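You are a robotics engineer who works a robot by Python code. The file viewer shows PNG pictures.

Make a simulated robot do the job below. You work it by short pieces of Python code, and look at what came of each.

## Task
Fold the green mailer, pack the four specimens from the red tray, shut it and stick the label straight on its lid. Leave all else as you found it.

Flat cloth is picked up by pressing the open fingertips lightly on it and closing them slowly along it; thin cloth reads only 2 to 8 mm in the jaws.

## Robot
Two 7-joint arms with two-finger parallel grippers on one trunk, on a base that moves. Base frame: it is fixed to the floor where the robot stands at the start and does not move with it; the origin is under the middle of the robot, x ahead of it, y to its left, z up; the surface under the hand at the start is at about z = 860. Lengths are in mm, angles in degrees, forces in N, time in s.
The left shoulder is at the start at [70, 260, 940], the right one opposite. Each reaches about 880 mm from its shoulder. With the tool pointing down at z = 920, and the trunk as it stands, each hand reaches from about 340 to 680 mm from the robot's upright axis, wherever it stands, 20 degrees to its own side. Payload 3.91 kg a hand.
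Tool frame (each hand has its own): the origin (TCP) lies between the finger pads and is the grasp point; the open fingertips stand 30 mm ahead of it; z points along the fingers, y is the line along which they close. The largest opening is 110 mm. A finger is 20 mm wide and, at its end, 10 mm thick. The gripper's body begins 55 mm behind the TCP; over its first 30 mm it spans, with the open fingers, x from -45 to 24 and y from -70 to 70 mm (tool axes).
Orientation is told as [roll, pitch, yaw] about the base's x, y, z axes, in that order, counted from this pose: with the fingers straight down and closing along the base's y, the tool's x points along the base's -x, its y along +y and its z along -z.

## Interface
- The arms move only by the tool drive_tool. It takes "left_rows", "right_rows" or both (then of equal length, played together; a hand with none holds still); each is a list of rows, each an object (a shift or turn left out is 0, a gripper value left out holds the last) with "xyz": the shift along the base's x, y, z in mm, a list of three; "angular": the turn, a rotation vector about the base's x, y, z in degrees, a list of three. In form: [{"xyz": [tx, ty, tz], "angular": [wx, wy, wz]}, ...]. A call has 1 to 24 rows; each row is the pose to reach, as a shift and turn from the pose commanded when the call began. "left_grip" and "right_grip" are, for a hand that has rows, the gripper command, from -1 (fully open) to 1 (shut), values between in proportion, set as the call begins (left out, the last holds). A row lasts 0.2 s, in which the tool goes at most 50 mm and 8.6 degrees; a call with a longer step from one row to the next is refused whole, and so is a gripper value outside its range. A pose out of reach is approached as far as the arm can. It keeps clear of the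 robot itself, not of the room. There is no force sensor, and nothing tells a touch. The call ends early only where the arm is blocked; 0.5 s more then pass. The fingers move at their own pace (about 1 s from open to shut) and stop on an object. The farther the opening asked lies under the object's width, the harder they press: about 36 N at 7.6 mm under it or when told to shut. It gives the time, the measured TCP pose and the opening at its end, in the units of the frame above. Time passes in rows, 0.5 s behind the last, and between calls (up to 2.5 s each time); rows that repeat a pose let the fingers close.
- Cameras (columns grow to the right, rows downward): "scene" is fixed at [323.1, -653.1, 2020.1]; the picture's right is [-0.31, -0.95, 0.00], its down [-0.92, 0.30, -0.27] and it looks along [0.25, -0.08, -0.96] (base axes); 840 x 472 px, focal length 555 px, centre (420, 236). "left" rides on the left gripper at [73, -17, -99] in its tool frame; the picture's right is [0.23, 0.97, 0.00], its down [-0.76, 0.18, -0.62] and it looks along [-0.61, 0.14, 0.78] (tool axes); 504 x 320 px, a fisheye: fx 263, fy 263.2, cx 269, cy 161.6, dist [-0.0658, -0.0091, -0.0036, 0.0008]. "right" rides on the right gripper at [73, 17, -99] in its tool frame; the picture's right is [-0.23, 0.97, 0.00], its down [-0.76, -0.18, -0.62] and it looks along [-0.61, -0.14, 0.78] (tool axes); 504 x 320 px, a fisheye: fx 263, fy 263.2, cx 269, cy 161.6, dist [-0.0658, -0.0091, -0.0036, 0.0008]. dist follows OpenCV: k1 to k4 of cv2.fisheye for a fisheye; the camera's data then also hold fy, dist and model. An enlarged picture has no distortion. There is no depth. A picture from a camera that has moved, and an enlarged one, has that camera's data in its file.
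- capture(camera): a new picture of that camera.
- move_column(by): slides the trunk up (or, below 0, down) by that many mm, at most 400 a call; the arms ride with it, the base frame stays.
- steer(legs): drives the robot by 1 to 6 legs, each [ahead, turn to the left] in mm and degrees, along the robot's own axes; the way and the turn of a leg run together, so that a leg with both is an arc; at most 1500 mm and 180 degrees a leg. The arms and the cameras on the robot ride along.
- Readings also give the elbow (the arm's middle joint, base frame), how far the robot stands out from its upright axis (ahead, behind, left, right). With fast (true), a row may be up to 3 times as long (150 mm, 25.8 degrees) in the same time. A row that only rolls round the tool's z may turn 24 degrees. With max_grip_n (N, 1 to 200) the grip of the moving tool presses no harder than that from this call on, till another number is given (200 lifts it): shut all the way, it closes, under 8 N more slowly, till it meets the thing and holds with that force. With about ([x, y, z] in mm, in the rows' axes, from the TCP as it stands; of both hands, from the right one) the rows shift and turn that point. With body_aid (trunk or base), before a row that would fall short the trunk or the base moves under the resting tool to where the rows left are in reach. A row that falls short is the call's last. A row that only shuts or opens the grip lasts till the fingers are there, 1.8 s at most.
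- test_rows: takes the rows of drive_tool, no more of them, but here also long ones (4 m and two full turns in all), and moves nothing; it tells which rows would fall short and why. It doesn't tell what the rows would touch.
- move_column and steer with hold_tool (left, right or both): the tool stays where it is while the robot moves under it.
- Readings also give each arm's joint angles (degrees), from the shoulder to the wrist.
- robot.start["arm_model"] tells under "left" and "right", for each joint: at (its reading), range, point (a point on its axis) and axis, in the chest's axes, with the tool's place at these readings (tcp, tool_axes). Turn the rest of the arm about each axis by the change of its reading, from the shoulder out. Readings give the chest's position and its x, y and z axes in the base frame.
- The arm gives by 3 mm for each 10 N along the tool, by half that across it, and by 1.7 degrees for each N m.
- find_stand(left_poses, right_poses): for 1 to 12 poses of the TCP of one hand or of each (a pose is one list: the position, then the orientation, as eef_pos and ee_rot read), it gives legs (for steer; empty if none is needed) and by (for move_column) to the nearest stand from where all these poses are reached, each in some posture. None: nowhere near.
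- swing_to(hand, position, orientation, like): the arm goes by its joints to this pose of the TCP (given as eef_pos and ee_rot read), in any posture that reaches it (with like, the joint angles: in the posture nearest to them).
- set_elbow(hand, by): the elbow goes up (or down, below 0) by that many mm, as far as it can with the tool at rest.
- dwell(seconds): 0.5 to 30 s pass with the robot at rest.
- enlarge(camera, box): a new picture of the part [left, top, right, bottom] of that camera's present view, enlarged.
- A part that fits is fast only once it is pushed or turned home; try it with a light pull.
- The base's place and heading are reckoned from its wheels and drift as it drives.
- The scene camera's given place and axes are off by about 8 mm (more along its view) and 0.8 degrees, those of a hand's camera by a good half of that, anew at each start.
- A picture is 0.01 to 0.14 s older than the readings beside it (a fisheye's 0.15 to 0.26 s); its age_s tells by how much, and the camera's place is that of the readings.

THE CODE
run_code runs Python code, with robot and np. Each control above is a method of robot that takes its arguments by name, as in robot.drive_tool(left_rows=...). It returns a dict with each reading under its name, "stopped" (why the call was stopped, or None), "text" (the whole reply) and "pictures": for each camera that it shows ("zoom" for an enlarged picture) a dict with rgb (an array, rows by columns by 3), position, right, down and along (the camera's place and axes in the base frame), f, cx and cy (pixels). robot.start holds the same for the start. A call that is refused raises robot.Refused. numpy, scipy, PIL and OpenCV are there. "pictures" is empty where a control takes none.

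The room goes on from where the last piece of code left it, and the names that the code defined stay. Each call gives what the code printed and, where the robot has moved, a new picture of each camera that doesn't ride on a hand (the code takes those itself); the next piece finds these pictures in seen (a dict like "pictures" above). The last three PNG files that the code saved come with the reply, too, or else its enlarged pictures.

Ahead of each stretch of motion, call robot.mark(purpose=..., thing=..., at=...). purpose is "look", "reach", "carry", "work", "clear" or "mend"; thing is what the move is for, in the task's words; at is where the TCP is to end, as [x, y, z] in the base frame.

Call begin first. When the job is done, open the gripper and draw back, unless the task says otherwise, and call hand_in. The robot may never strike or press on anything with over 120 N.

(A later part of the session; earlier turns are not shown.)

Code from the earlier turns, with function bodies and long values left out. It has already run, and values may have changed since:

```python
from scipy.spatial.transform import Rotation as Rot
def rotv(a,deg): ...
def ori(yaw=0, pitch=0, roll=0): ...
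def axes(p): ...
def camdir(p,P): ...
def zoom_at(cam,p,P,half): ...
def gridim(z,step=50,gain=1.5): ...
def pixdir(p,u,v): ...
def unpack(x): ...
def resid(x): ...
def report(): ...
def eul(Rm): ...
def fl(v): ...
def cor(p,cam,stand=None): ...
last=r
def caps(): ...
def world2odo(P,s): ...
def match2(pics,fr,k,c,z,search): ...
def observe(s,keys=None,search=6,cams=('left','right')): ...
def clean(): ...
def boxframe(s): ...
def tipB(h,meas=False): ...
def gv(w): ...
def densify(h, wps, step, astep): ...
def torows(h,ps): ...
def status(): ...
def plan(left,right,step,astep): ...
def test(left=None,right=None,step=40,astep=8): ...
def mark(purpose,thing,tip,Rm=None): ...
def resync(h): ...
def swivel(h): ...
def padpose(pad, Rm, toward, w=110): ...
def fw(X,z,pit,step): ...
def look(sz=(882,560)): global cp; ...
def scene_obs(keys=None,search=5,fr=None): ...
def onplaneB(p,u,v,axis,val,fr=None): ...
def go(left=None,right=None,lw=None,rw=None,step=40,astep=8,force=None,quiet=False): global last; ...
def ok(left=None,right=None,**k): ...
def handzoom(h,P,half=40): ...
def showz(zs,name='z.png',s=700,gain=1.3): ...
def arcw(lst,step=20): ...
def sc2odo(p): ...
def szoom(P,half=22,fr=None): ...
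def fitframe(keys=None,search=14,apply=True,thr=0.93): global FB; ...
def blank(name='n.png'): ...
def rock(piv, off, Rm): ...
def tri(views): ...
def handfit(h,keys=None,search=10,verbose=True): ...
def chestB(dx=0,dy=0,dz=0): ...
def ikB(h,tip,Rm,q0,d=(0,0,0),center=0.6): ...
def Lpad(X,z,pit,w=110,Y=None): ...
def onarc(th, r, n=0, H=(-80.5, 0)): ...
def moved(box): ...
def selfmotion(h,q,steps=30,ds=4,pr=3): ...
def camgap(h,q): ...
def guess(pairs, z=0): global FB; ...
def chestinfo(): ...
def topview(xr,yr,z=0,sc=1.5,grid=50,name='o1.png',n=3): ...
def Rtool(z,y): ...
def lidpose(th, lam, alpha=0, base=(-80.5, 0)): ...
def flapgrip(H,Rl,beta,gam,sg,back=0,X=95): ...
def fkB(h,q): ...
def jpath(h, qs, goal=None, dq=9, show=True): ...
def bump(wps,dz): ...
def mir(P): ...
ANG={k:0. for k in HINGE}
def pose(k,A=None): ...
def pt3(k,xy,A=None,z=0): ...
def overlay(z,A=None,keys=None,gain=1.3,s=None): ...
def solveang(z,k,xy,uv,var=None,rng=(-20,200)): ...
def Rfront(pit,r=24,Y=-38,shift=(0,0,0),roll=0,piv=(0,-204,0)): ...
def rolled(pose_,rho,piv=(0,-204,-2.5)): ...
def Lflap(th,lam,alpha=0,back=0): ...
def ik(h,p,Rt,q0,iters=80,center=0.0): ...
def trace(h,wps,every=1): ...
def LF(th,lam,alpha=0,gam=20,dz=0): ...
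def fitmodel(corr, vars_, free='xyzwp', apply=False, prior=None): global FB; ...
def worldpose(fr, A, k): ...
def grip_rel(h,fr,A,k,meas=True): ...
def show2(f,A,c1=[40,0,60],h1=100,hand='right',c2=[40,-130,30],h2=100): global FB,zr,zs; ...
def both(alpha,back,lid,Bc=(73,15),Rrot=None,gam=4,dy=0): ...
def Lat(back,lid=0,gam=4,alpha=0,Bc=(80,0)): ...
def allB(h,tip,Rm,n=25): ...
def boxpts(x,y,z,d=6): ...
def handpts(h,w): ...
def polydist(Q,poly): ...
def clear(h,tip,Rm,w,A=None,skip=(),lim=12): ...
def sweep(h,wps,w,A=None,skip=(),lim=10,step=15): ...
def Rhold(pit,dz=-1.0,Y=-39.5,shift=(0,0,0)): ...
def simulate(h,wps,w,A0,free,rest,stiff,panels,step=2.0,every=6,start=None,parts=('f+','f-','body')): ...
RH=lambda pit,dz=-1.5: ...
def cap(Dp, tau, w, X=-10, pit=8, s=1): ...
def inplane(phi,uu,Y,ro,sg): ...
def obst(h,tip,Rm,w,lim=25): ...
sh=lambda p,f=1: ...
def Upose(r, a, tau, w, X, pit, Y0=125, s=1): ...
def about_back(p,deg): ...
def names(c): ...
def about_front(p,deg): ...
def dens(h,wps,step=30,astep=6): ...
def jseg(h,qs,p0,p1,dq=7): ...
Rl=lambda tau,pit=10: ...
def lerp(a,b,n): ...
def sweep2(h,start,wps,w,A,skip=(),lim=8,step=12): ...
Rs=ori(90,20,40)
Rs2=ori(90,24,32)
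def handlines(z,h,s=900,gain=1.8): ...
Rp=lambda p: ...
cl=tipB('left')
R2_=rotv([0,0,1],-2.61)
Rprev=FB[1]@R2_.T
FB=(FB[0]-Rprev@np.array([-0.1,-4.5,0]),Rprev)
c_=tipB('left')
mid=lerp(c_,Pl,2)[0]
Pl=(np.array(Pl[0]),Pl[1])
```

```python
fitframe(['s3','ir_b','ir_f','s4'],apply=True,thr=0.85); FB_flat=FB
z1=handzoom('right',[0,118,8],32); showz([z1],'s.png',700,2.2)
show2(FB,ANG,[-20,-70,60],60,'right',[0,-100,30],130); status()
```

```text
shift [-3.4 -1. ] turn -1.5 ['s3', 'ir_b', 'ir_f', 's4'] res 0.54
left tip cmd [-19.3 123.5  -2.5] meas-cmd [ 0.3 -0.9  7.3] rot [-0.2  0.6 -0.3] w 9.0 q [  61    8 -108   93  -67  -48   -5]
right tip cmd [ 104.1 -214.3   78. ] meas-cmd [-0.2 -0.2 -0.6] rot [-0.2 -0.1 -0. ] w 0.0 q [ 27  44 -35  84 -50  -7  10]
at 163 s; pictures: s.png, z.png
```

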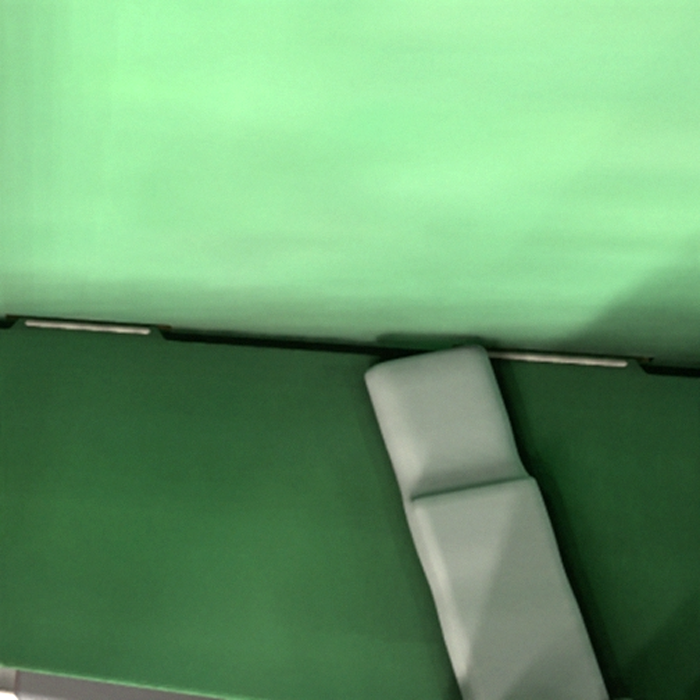

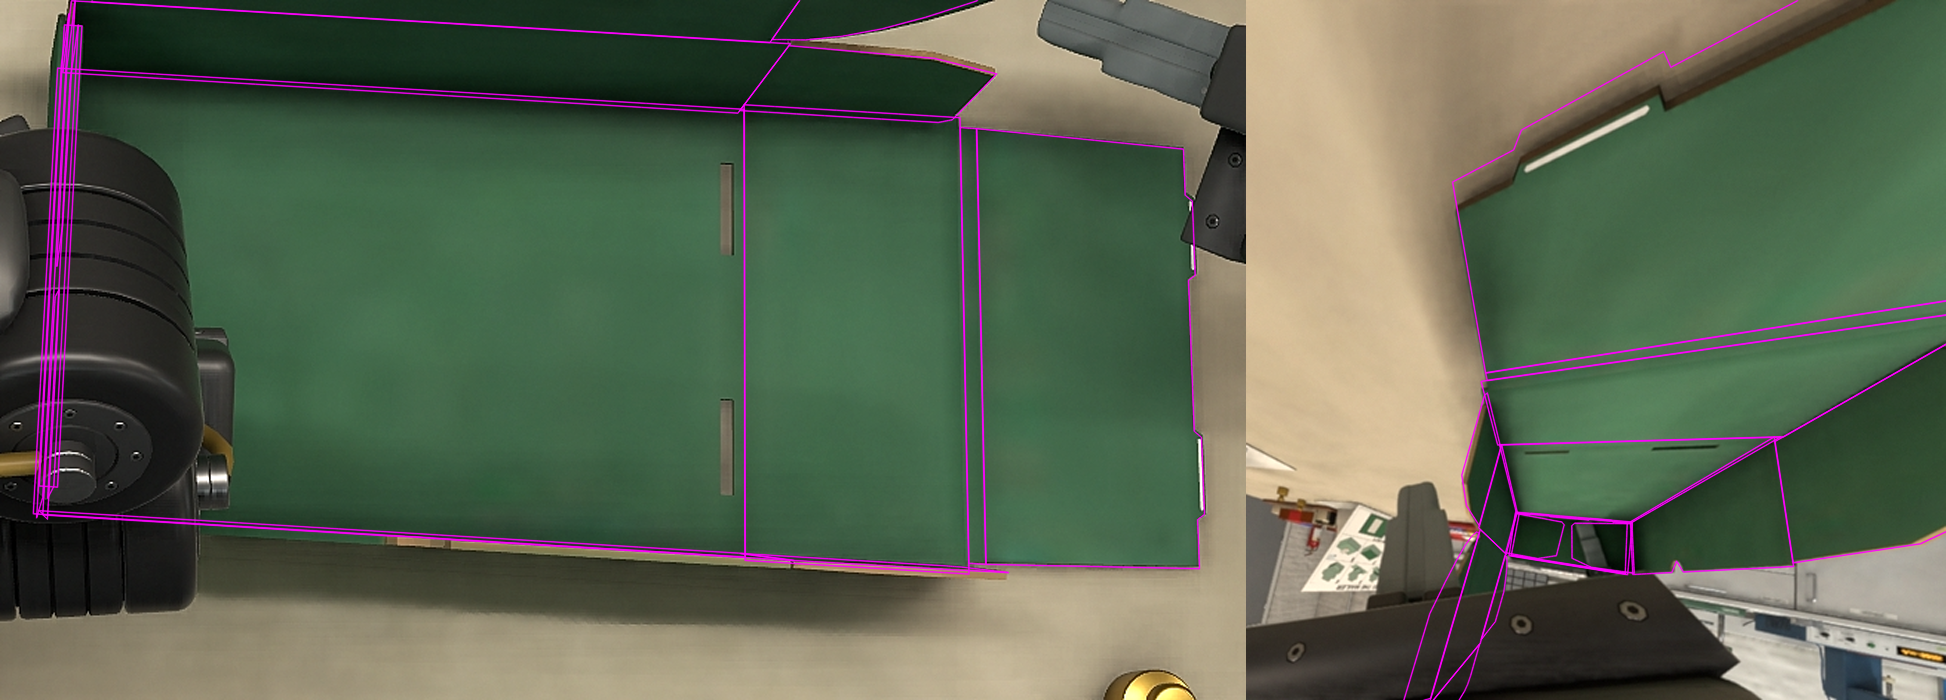

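```python
ANG.update(back=84,front=83.5)
w2=[((119,-198,59),Rs,26),((117,-176,38),Rs,30)]
w3=[((86,-175,38),Rs,28),((57,-169,38),Rs,30),((35,-150,39),ori(90,22,37),30),((25,-122,41),Rs2,30),((31,-97,42),Rs2,27),((45,-79,42),Rs2,24),((55,-73,42),Rs2,14)]
sweep2('right',tipB('right'),w2,0,ANG); print('--'); sweep2('right',w2[-1],w3,0,ANG,skip=('ebR',))
if ok(None,w2+w3):
    mark('work','back-right ear of the mailer',w3[-1][0],Rs2)
    go(None,w2+w3)
    ANG.update(ebR=160)
    show2(FB,ANG,[20,-70,60],60,'right',[40,-100,30],130)
```

```text
[ 117. -176.   38.] {'f+:ebR': 2.9}
--
14 rows; every row is in reach
left tip cmd [-19.3 123.5  -2.5] meas-cmd [-1.1 -0.9  7.8] rot [-0.1  0.8  0.2] w 9.0 q [  61    8 -108   93  -67  -48   -5]
right tip cmd [ 55. -73.  42.] meas-cmd [ 0.1  2.9 -0.5] rot [-0. -0. -0.] w 0.0 q [ 23  31 -42  96 -45 -34  14]
at 166 s; pictures: scene, z.png
```

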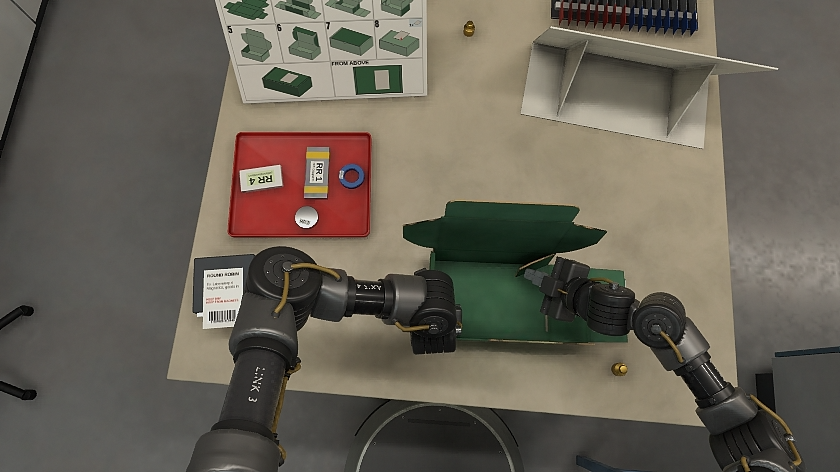

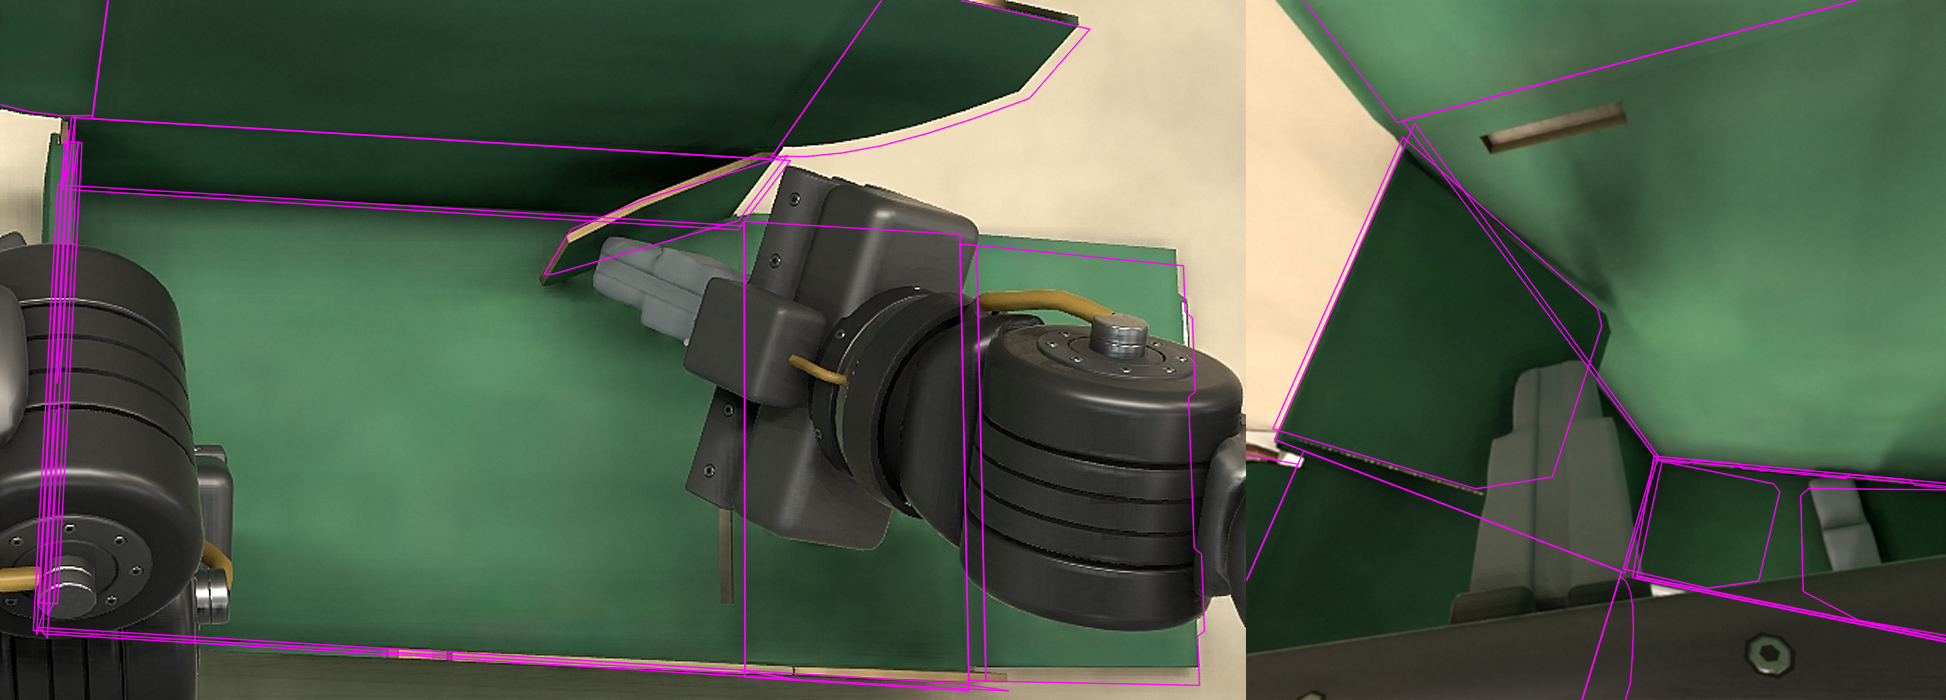

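```python
fitframe(['ir_b','ir_f','s4'],apply=True,thr=0.85); FB_flat=FB
Rf=ori(90,10,32)
w4=[((30,-98,47),Rs2,30),((14,-128,58),ori(90,22,33),32),((-12,-158,80),ori(90,19,33),40),((-55,-176,98),ori(90,15,33),45),((-98,-182,94),ori(90,12,32),45),((-111,-181,68),Rf,30),((-107,-176,42),Rf,28)]
A=dict(ANG); A['ebR']=70
sweep2('right',w4[1],w4[2:],0,A)
w5=[((-80,-174,42),Rf,28),((-55,-165,42),Rf,28),((-36,-146,42),ori(90,8,30),28),((-28,-122,42),ori(90,6,28),26),((-33,-99,42),ori(90,4,26),25),((-46,-82,42),ori(90,3,24),22),((-55,-76,42),ori(90,3,24),12)]
trace('right',dens('right',w4+w5),3)
simulate('right',w5,0,A,['efR'],[0],[1],['efR'],start=w4[-1][:2],parts=('f+','f-'),step=1.0)
if ok(None,w4+w5):
    mark('reach','front-right ear of the mailer',w4[-1][0],Rf)
    go(None,w4)
    show2(FB,A,[0,-100,40],50,'right',[0,-140,30],130)
```

```text
shift [1.4 0.8] turn 0.74 ['ir_b', 'ir_f'] res 0.24
   [   5. -138.   65.] {'f-:ebR': 0.0}
0 [ 21  34 -42  98 -46 -32  15] 0.0 tip [ 41. -86.  45.] J6 [ -49. -192.  215.] J5 [ -66. -260.  248.] elb [-263. -387.  263.] cam 156
3 [ 19  41 -40 103 -49 -27  18] 0.0 tip [  14. -128.   58.] J6 [ -68. -239.  229.] J5 [ -84. -304.  268.] elb [-283. -427.  285.] cam 162
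6 [ 19  51 -39 112 -55 -21  27] 0.0 tip [ -33. -167.   89.] J6 [ -98. -282.  265.] J5 [-107. -342.  313.] elb [-300. -473.  325.] cam 167
9 [ 13  56 -41 117 -54 -19  28] 0.0 tip [-111. -181.   68.] J6 [-149. -296.  252.] J5 [-151. -354.  303.] elb [-333. -496.  343.] cam 169
12 [ 21  49 -45 105 -56 -18  23] 0.0 tip [ -55. -165.   42.] J6 [ -93. -280.  226.] J5 [ -97. -338.  277.] elb [-291. -463.  317.] cam 169
15 [ 29  43 -51 101 -62 -21  29] 0.0 tip [ -32. -134.   42.] J6 [ -59. -240.  233.] J5 [ -54. -297.  286.] elb [-243. -433.  312.] cam 168
18 [ 37  36 -60 102 -69 -27  41] 0.0 tip [-46. -82.  42.] J6 [ -57. -171.  243.] J5 [ -38. -224.  296.] elb [-198. -395.  309.] cam 166
19 [ 37  36 -62 104 -67 -28  43] 0.0 tip [-55. -76.  42.] J6 [ -66. -165.  243.] J5 [ -45. -218.  296.] elb [-197. -396.  310.] cam 166
   tip [ -80. -174.   42.] {'efR': 26.0} gap 3.8
   tip [ -55. -165.   42.] {'efR': 55.0} gap 3.6
   tip [ -36. -146.   42.] {'efR': 81.0} gap 3.8
   tip [ -28. -122.   42.] {'efR': 108.0} gap 3.6
   tip [-33. -99.  42.] {'efR': 133.0} gap 3.7
   tip [-46. -82.  42.] {'efR': 154.0} gap 3.6
   tip [-55. -76.  42.] {'efR': 165.0} gap 3.7
20 rows; every row is in reach
left tip cmd [-19.1 123.   -2.5] meas-cmd [-1.2 -1.4  7.8] rot [-0.3  0.7 -0.3] w 9.0 q [  61    8 -108   93  -67  -48   -5]
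right tip cmd [-107. -176.   42.] meas-cmd [-0.8  1.8 -1.9] rot [-0.1 -0.2 -0.2] w 0.0 q [ 10  52 -39 112 -54 -20  22]
at 169 s; pictures: scene, z.png
```

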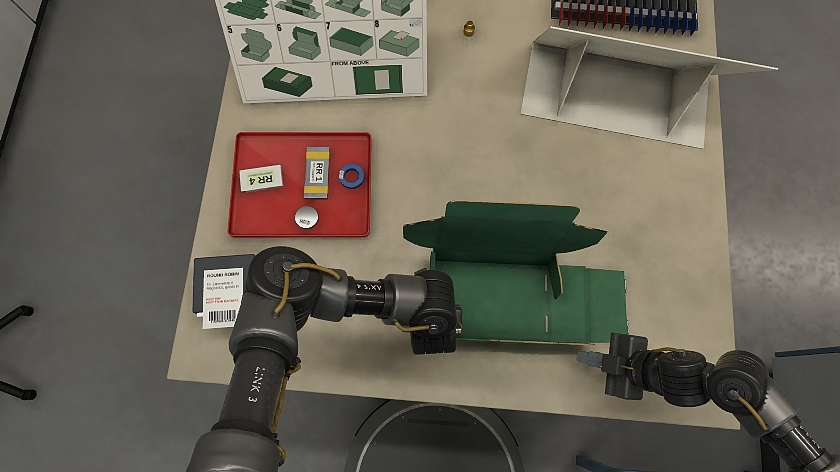

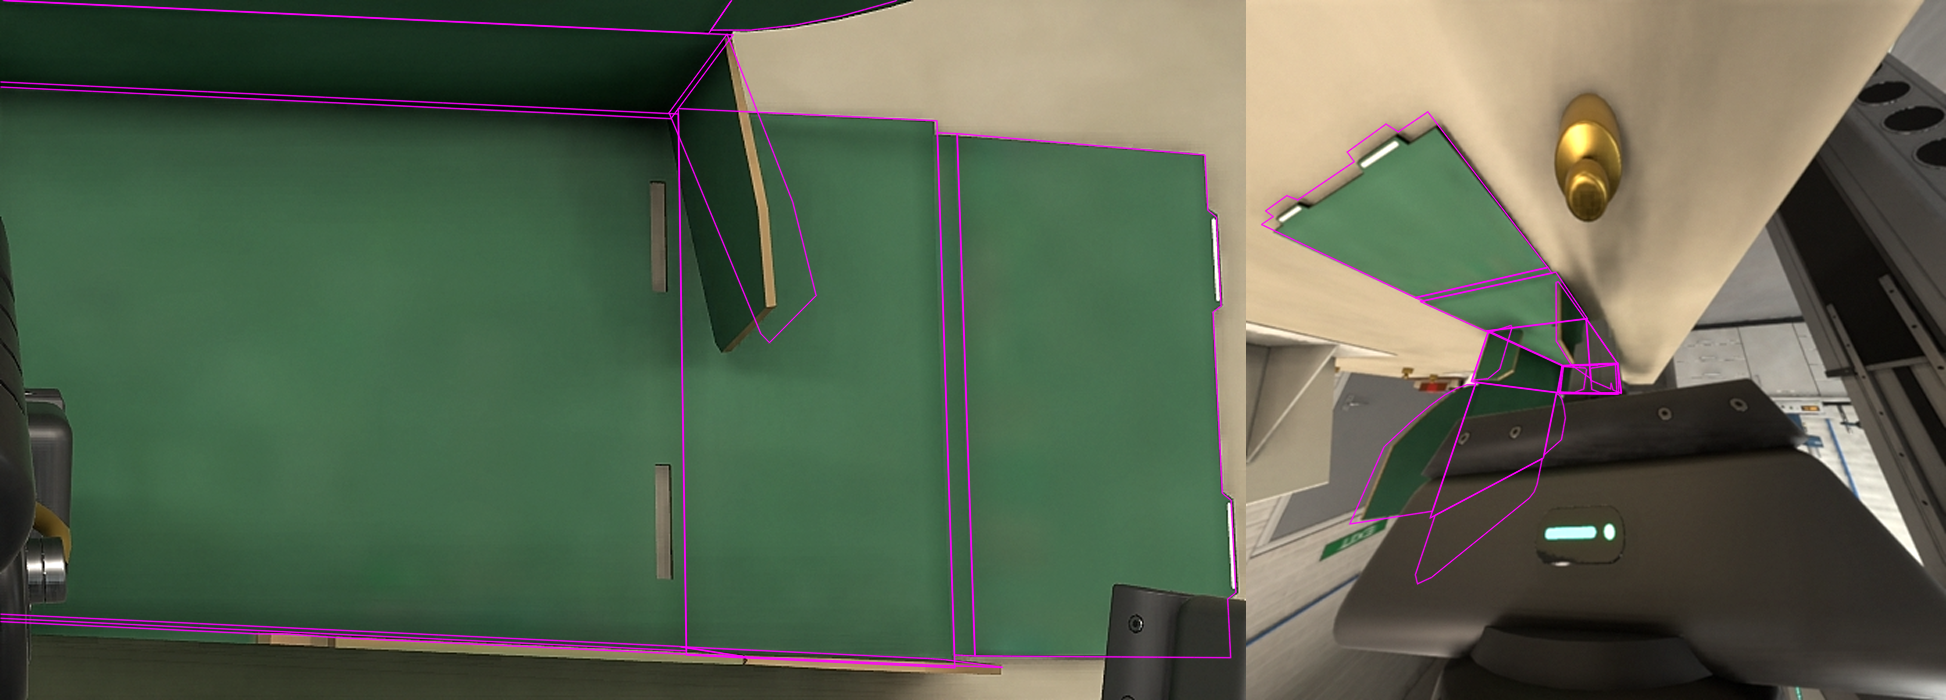

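```python
ANG.update(ebR=80)
sweep2('right',tipB('right'),w5,0,ANG,skip=('efR',))
mark('work','front-right ear of the mailer',w5[-1][0],w5[-1][1])
go(None,w5)
ANG.update(efR=160)
show2(FB,ANG,[-20,-70,40],50,'right',[-30,-100,30],130)
```

```text
left tip cmd [-19.1 123.   -2.5] meas-cmd [-0.8 -0.4  5.1] rot [-0.3  0.8 -0.3] w 8.8 q [  61    8 -108   93  -67  -48   -5]
right tip cmd [-55. -76.  42.] meas-cmd [ 1.9  0.8 -0.3] rot [-0.2 -0.3 -0.1] w 0.0 q [ 35  35 -58 104 -70 -29  42]
at 171 s; pictures: scene, z.png
```

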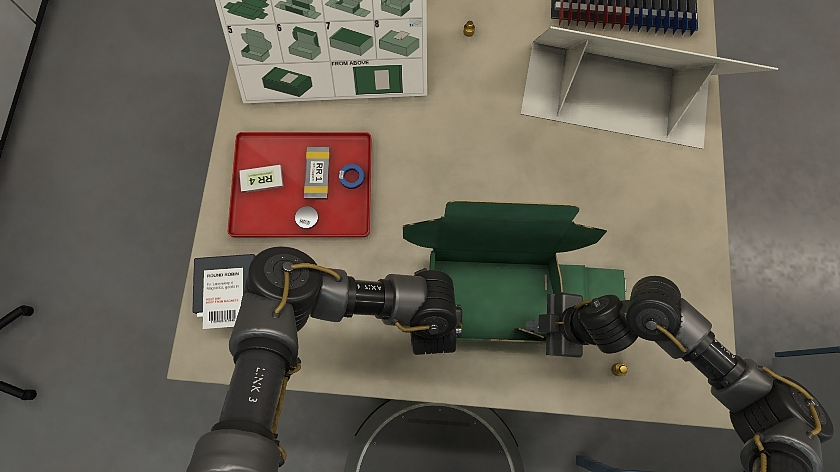

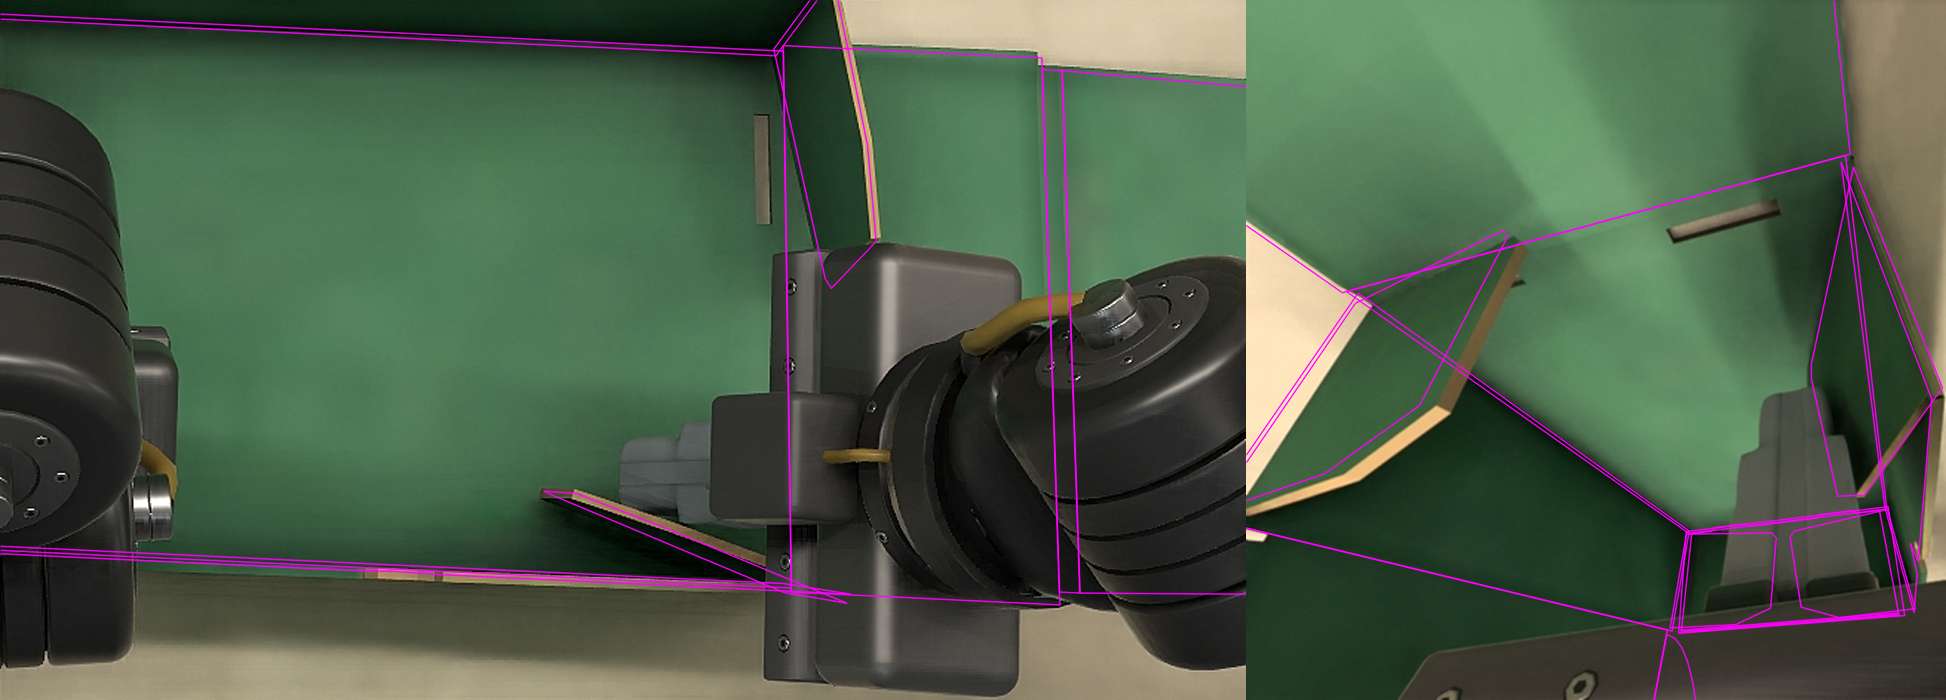

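```python
ANG.update(efR=80)
RB=ori(90,0,10)
w6=[((-34,-98,50),ori(90,3,24),30),((-20,-122,70),ori(90,2,21),32),((-10,-132,94),ori(90,1,16),30)]
w7=[((-3,-132,94),ori(90,0,12),30),((0,-131.5,84),RB,10)]
trace('right',dens('right',w6+w7+[((0,-131.5,62),RB)]),2)
sweep2('right',w6[-1],w7,66,ANG)
if ok(None,w6+w7+[((0,-131.5,62),RB)]):
    mark('reach','right ears of the mailer (to press the end walls upright)',w7[-1][0],RB)
    go(None,w6,quiet=True); go([tipB('left')],w7,lw=0,rw=66,force=10)
    fitframe(['ir_b','ir_f','s4','s3'],apply=False,thr=0.85)
    show2(FB,ANG,[0,-100,40],50,'right',[0,-130,60],130)
```

```text
0 [ 37  36 -59 102 -69 -27  41] 0.0 tip [-44. -87.  46.] J6 [ -56. -176.  247.] J5 [ -37. -229.  300.] elb [-198. -398.  311.] cam 166
2 [ 42  38 -63 101 -70 -23  43] 0.0 tip [ -27. -110.   60.] J6 [ -36. -194.  263.] J5 [ -19. -242.  322.] elb [-181. -410.  337.] cam 169
4 [ 54  38 -71 102 -76 -20  52] 0.0 tip [ -10. -132.   94.] J6 [ -14. -193.  305.] J5 [   5. -228.  372.] elb [-143. -409.  381.] cam 171
6 [ 61  35 -81  99 -75 -19  56] 0.0 tip [  -1. -132.   89.] J6 [  -1. -174.  305.] J5 [  19. -201.  374.] elb [-114. -391.  405.] cam 172
8 [ 62  34 -88  96 -69 -19  54] 0.0 tip [   0. -132.   62.] J6 [   0. -170.  279.] J5 [  20. -197.  348.] elb [-109. -384.  404.] cam 173
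9 rows; every row is in reach
left tip cmd [-19.1 123.   -2.5] meas-cmd [-0.9 -0.5  5.1] rot [-0.3  0.8 -0.4] w 9.3 q [  61    8 -108   92  -67  -48   -6]
right tip cmd [   0.  -131.5   84. ] meas-cmd [0.5 0.1 0.5] rot [ 0.2 -0.3  0.1] w 66.3 q [ 62  35 -83  98 -74 -19  56]
shift [-0.6 -0.1] turn 0.45 ['ir_f', 's4', 's3'] res 0.25
at 174 s; pictures: scene, z.png
```

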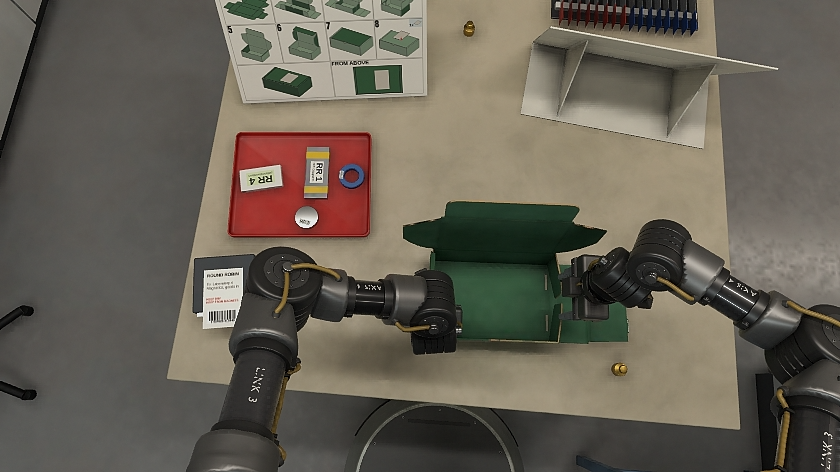

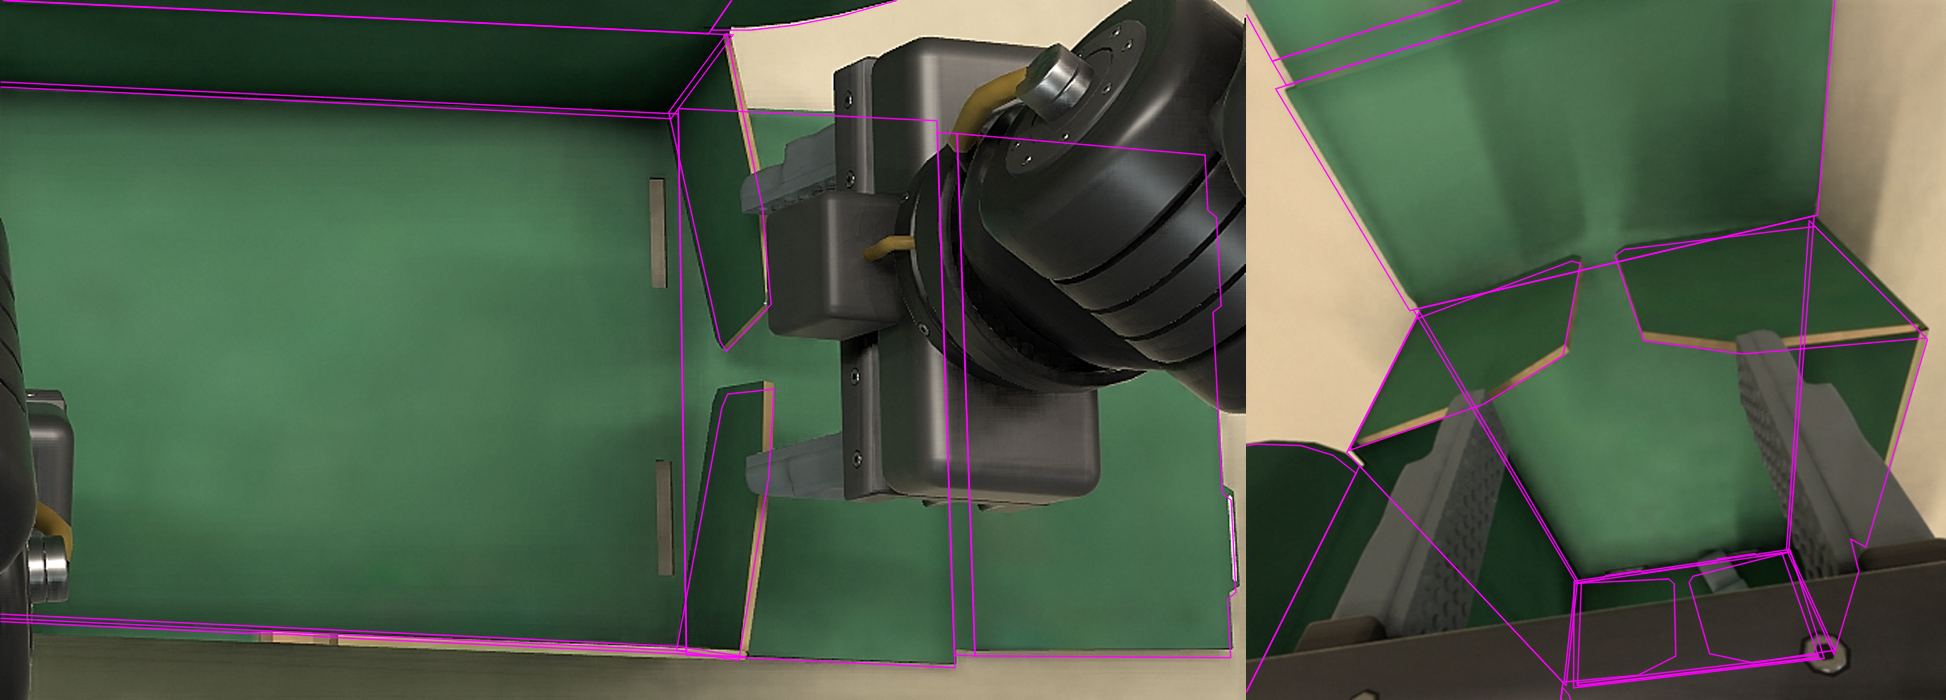

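```python
fitframe(['ir_f','s4','s3'],apply=True,thr=0.85); FB_flat=FB
mark('work','right ears of the mailer (end walls upright)',(0,-131,63),RB)
go(None,[((0,-131,76),RB,9),((0,-131,70),RB,6)],quiet=True)
go(None,[((0,-131,63),RB,3.6)],rw=54,force=200)
ANG.update(front=89,back=89,efR=82,ebR=82)
show2(FB,ANG,[0,-60,40],60,'right',[0,118,10],30)
```

```text
shift [-0.6 -0.1] turn 0.44 ['ir_f', 's4', 's3'] res 0.25
left tip cmd [-17.6 123.2  -2.5] meas-cmd [-1.1 -0.4  5.1] rot [-0.2  1.  -0.2] w 9.3 q [  61    8 -108   93  -67  -48   -5]
right tip cmd [   0. -131.   63.] meas-cmd [1.3 1.3 8. ] rot [ 0.  -0.4  0.1] w 52.7 q [ 63  34 -88  97 -70 -18  55]
at 176 s; pictures: scene, z.png
```

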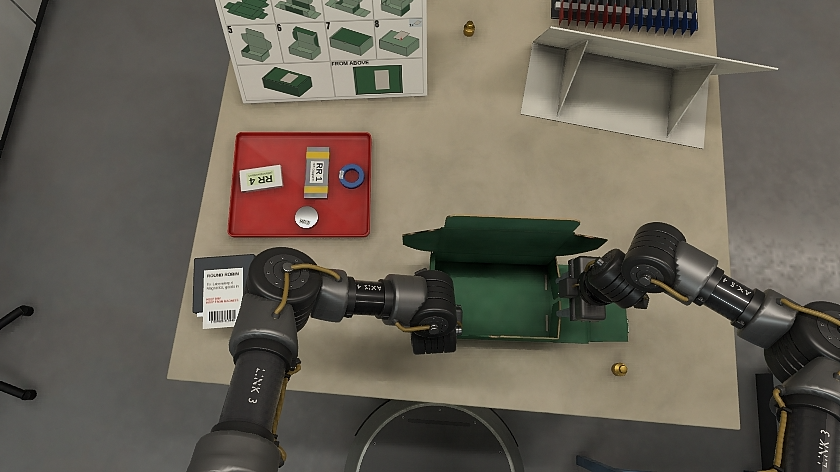

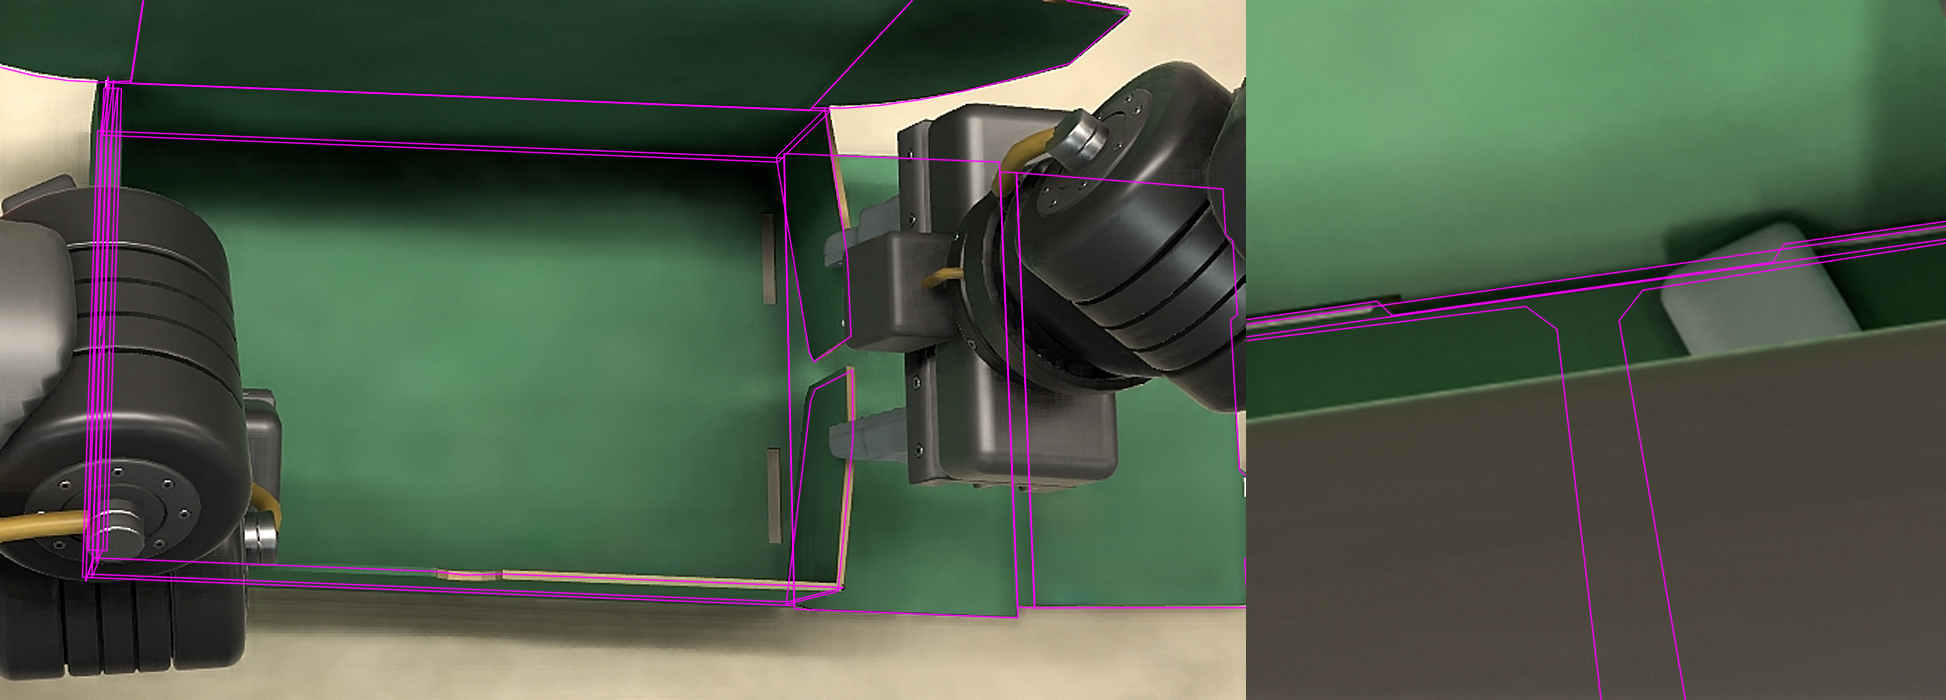

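```python
c_=tipB('left'); Rq=lambda p: rotv([0,0,1],0.8)@ori(180,p,0)
print(np.degrees(Rot.from_matrix(Rq(19.5)@c_[1].T).as_rotvec()).round(1))
Lp=[(np.array(p,float),Rq(a)) for p,a in (((-17.3,123.0,-2),21),((-16.5,123.0,-1.5),23),((-15.3,123.0,-2),24.5),((-14.8,123.0,-5),25),((-14.5,123.0,-8),25))]
mark('work','left inner wall of the mailer (its top down)',Lp[-1][0],Lp[-1][1])
go(Lp)
z1=handzoom('right',[20,118,8],26); z2=szoom([0,-40,40],60); showz([z1,z2],'z.png',700,2.0)
```

```text
[0. 0. 0.]
left tip cmd [-14.5 123.   -8. ] meas-cmd [-1. -0. 13.] rot [-0.   2.8  0.1] w 9.4 q [  61    8 -108   93  -67  -52   -4]
right tip cmd [   0. -131.   63.] meas-cmd [1.2 1.5 8. ] rot [ 0.  -0.3  0. ] w 52.7 q [ 63  34 -88  97 -70 -18  55]
at 177 s; pictures: scene, z.png
```

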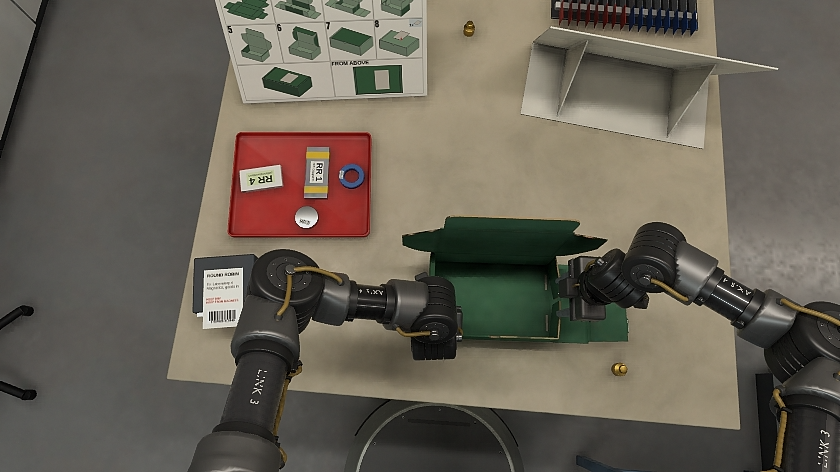

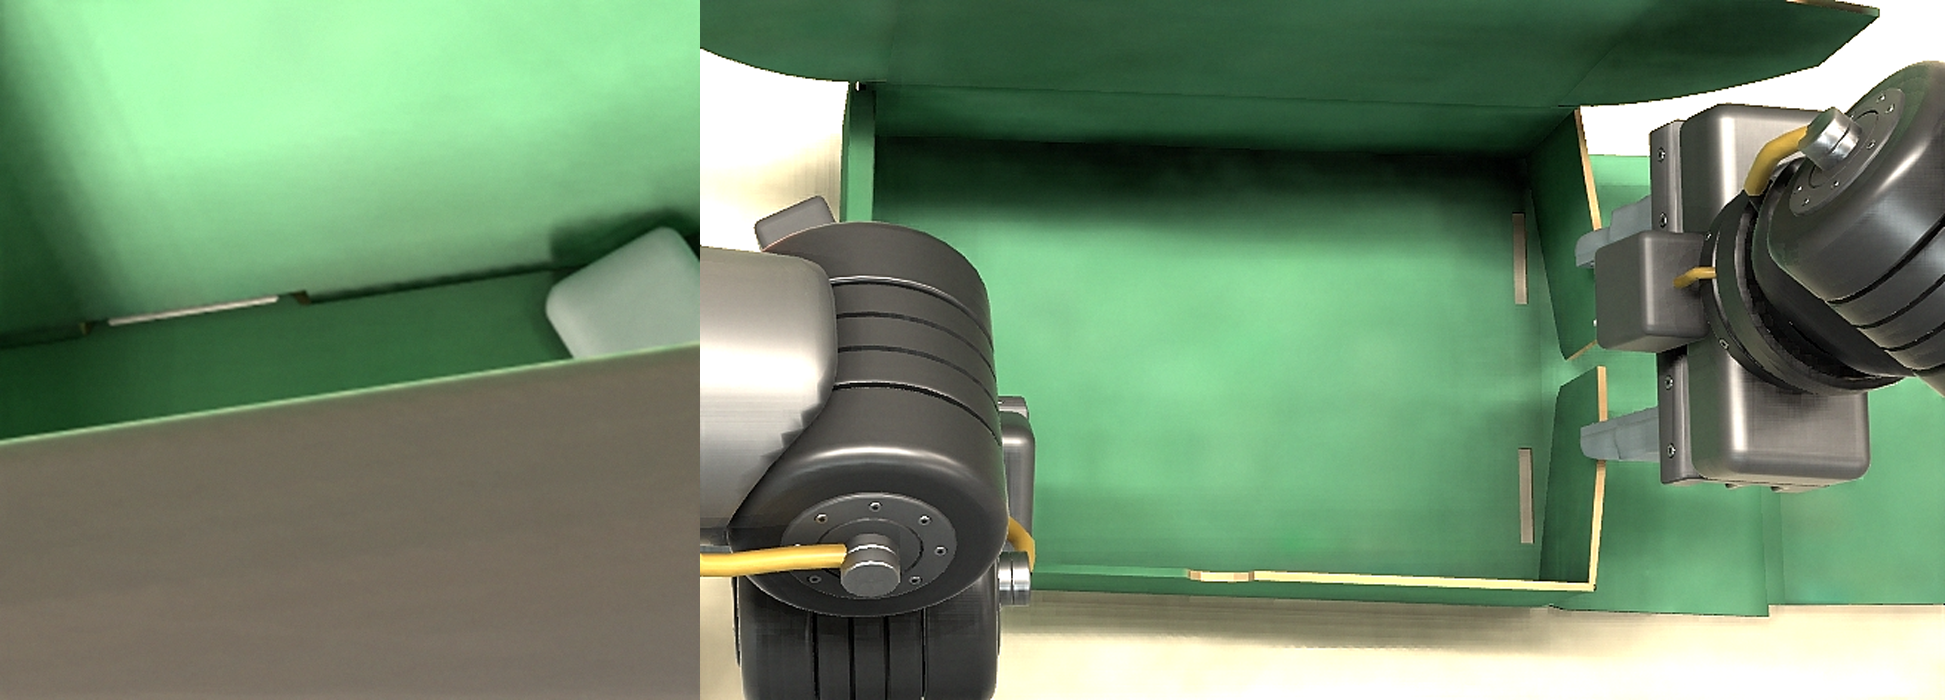

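```python
z1=handzoom('right',[42,118,2],14); z2=handzoom('right',[-45,118,2],14); showz([z1,z2],'z.png',800,2.2)
```

```text
at 177 s; pictures: z.png
```

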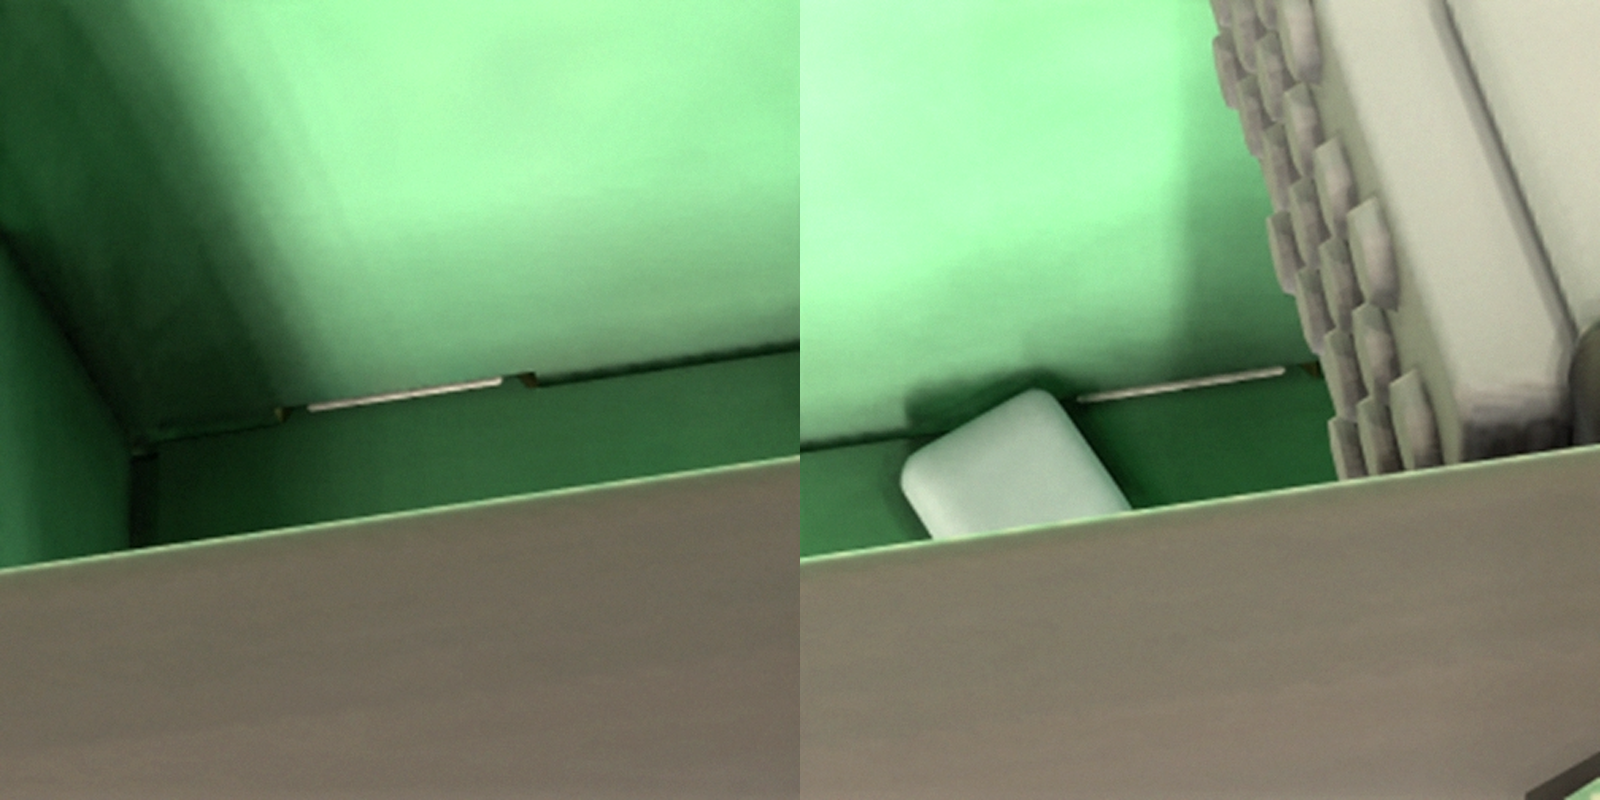

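```python
c_=tipB('left')
go([c_],lw=0,force=200,quiet=True); print(last['left_width'])
z0=handzoom('right',[42,118,2],14)
mark('work','left inner wall of the mailer (check that it holds)',(-16,122,10),Rq(22))
go([((-15.5,122.3,2),Rq(23)),((-16.5,122,9),Rq(22))],lw=20)
z1=handzoom('right',[42,118,2],14); showz([z0,z1],'z.png',800,2.2)
```

```text
9.1
left tip cmd [-16.5 122.    9. ] meas-cmd [-0.5  0.6  0.6] rot [ 0.1 -0.3  0. ] w 19.8 q [  61    7 -109   94  -69  -52   -2]
right tip cmd [   0. -131.   63.] meas-cmd [1.2 1.4 8. ] rot [ 0.  -0.1  0.2] w 52.8 q [ 63  34 -88  97 -70 -18  55]
at 179 s; pictures: scene, z.png
```

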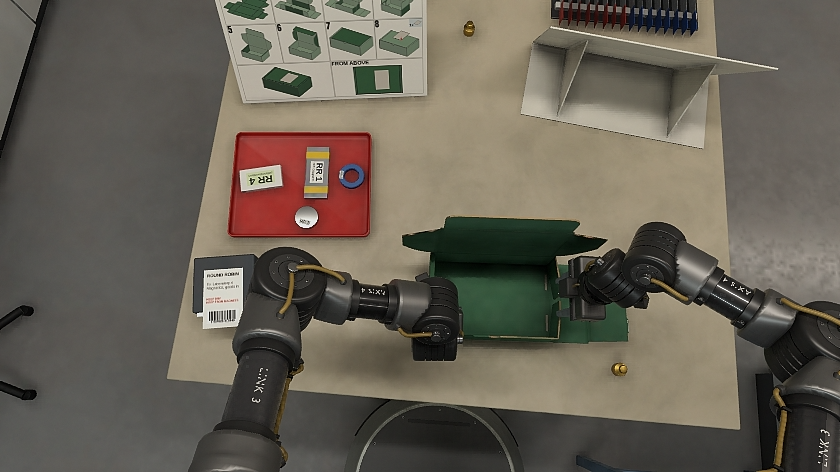

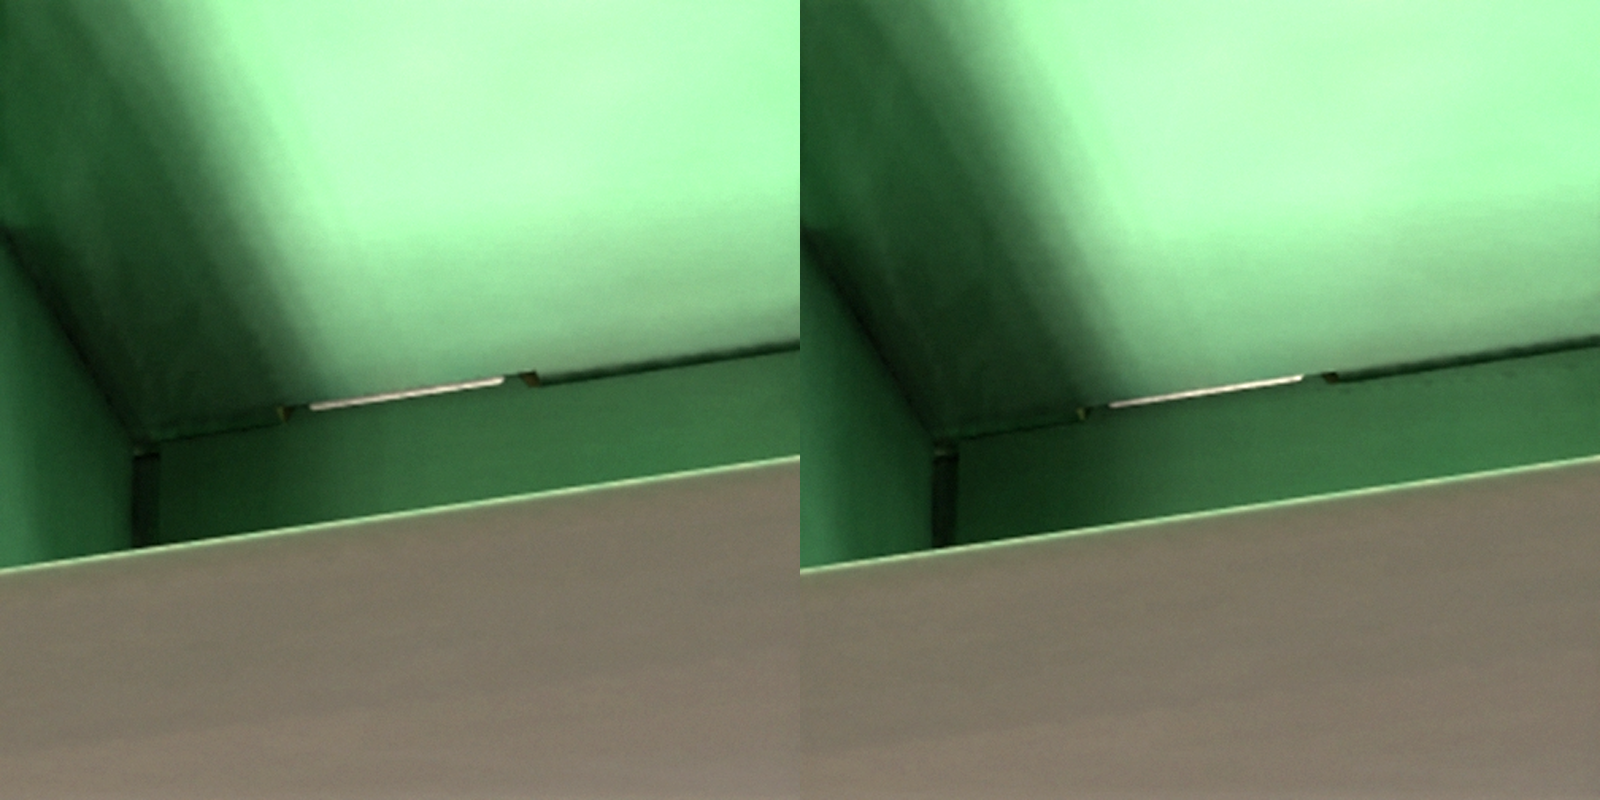

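```python
Rq=lambda p: rotv([0,0,1],0.4)@ori(180,p,0)
Lp=[((-21,122.6,45),Rq(15),37),((-16,123,84),Rq(8),40),((-6,130,88),Rq(4),20),((-1,135,83),Rq(3),20),((-1,135,76),Rq(3),7),((-2,135,63),Rq(3),4.5)]
trace('left',dens('left',Lp),3)
if ok(Lp):
    mark('work','left inner wall of the mailer (its top down)',Lp[-1][0],Lp[-1][1])
    go(Lp)
    z0=handzoom('right',[42,118,2],14); z1=handzoom('right',[-35,118,2],14); showz([z0,z1],'z.png',800,2.2); look()
```

```text
0 [  64    7 -108   96  -72  -46    1] 0.0 tip [-19. 122.  27.] J6 [-89. 121. 236.] J5 [-53. 121. 304.] elb [-46. 341. 385.] cam 141
3 [  75    7 -108   99  -73  -26    4] 0.0 tip [-16. 123.  84.] J6 [-47. 123. 302.] J5 [-23. 121. 376.] elb [-19. 342. 452.] cam 161
6 [  77    9 -111   94  -67  -17   -3] 0.0 tip [ -1. 135.  76.] J6 [-13. 135. 296.] J5 [  6. 136. 371.] elb [-16. 350. 464.] cam 168
9 [  77    8 -114   92  -65  -17   -4] 0.0 tip [ -2. 135.  63.] J6 [-14. 135. 283.] J5 [  5. 136. 358.] elb [-17. 346. 460.] cam 168
10 rows; every row is in reach
left tip cmd [ -2. 135.  63.] meas-cmd [-0.6 -1.5 14.9] rot [-0.8 -0.2  0. ] w 19.7 q [  76    9 -109   94  -68  -18   -4]
right tip cmd [   0. -131.   63.] meas-cmd [1.1 1.4 8.1] rot [ 0.1 -0.4  0. ] w 52.8 q [ 63  34 -88  96 -70 -18  55]
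at 182 s; pictures: scene, z.png, l.png
```

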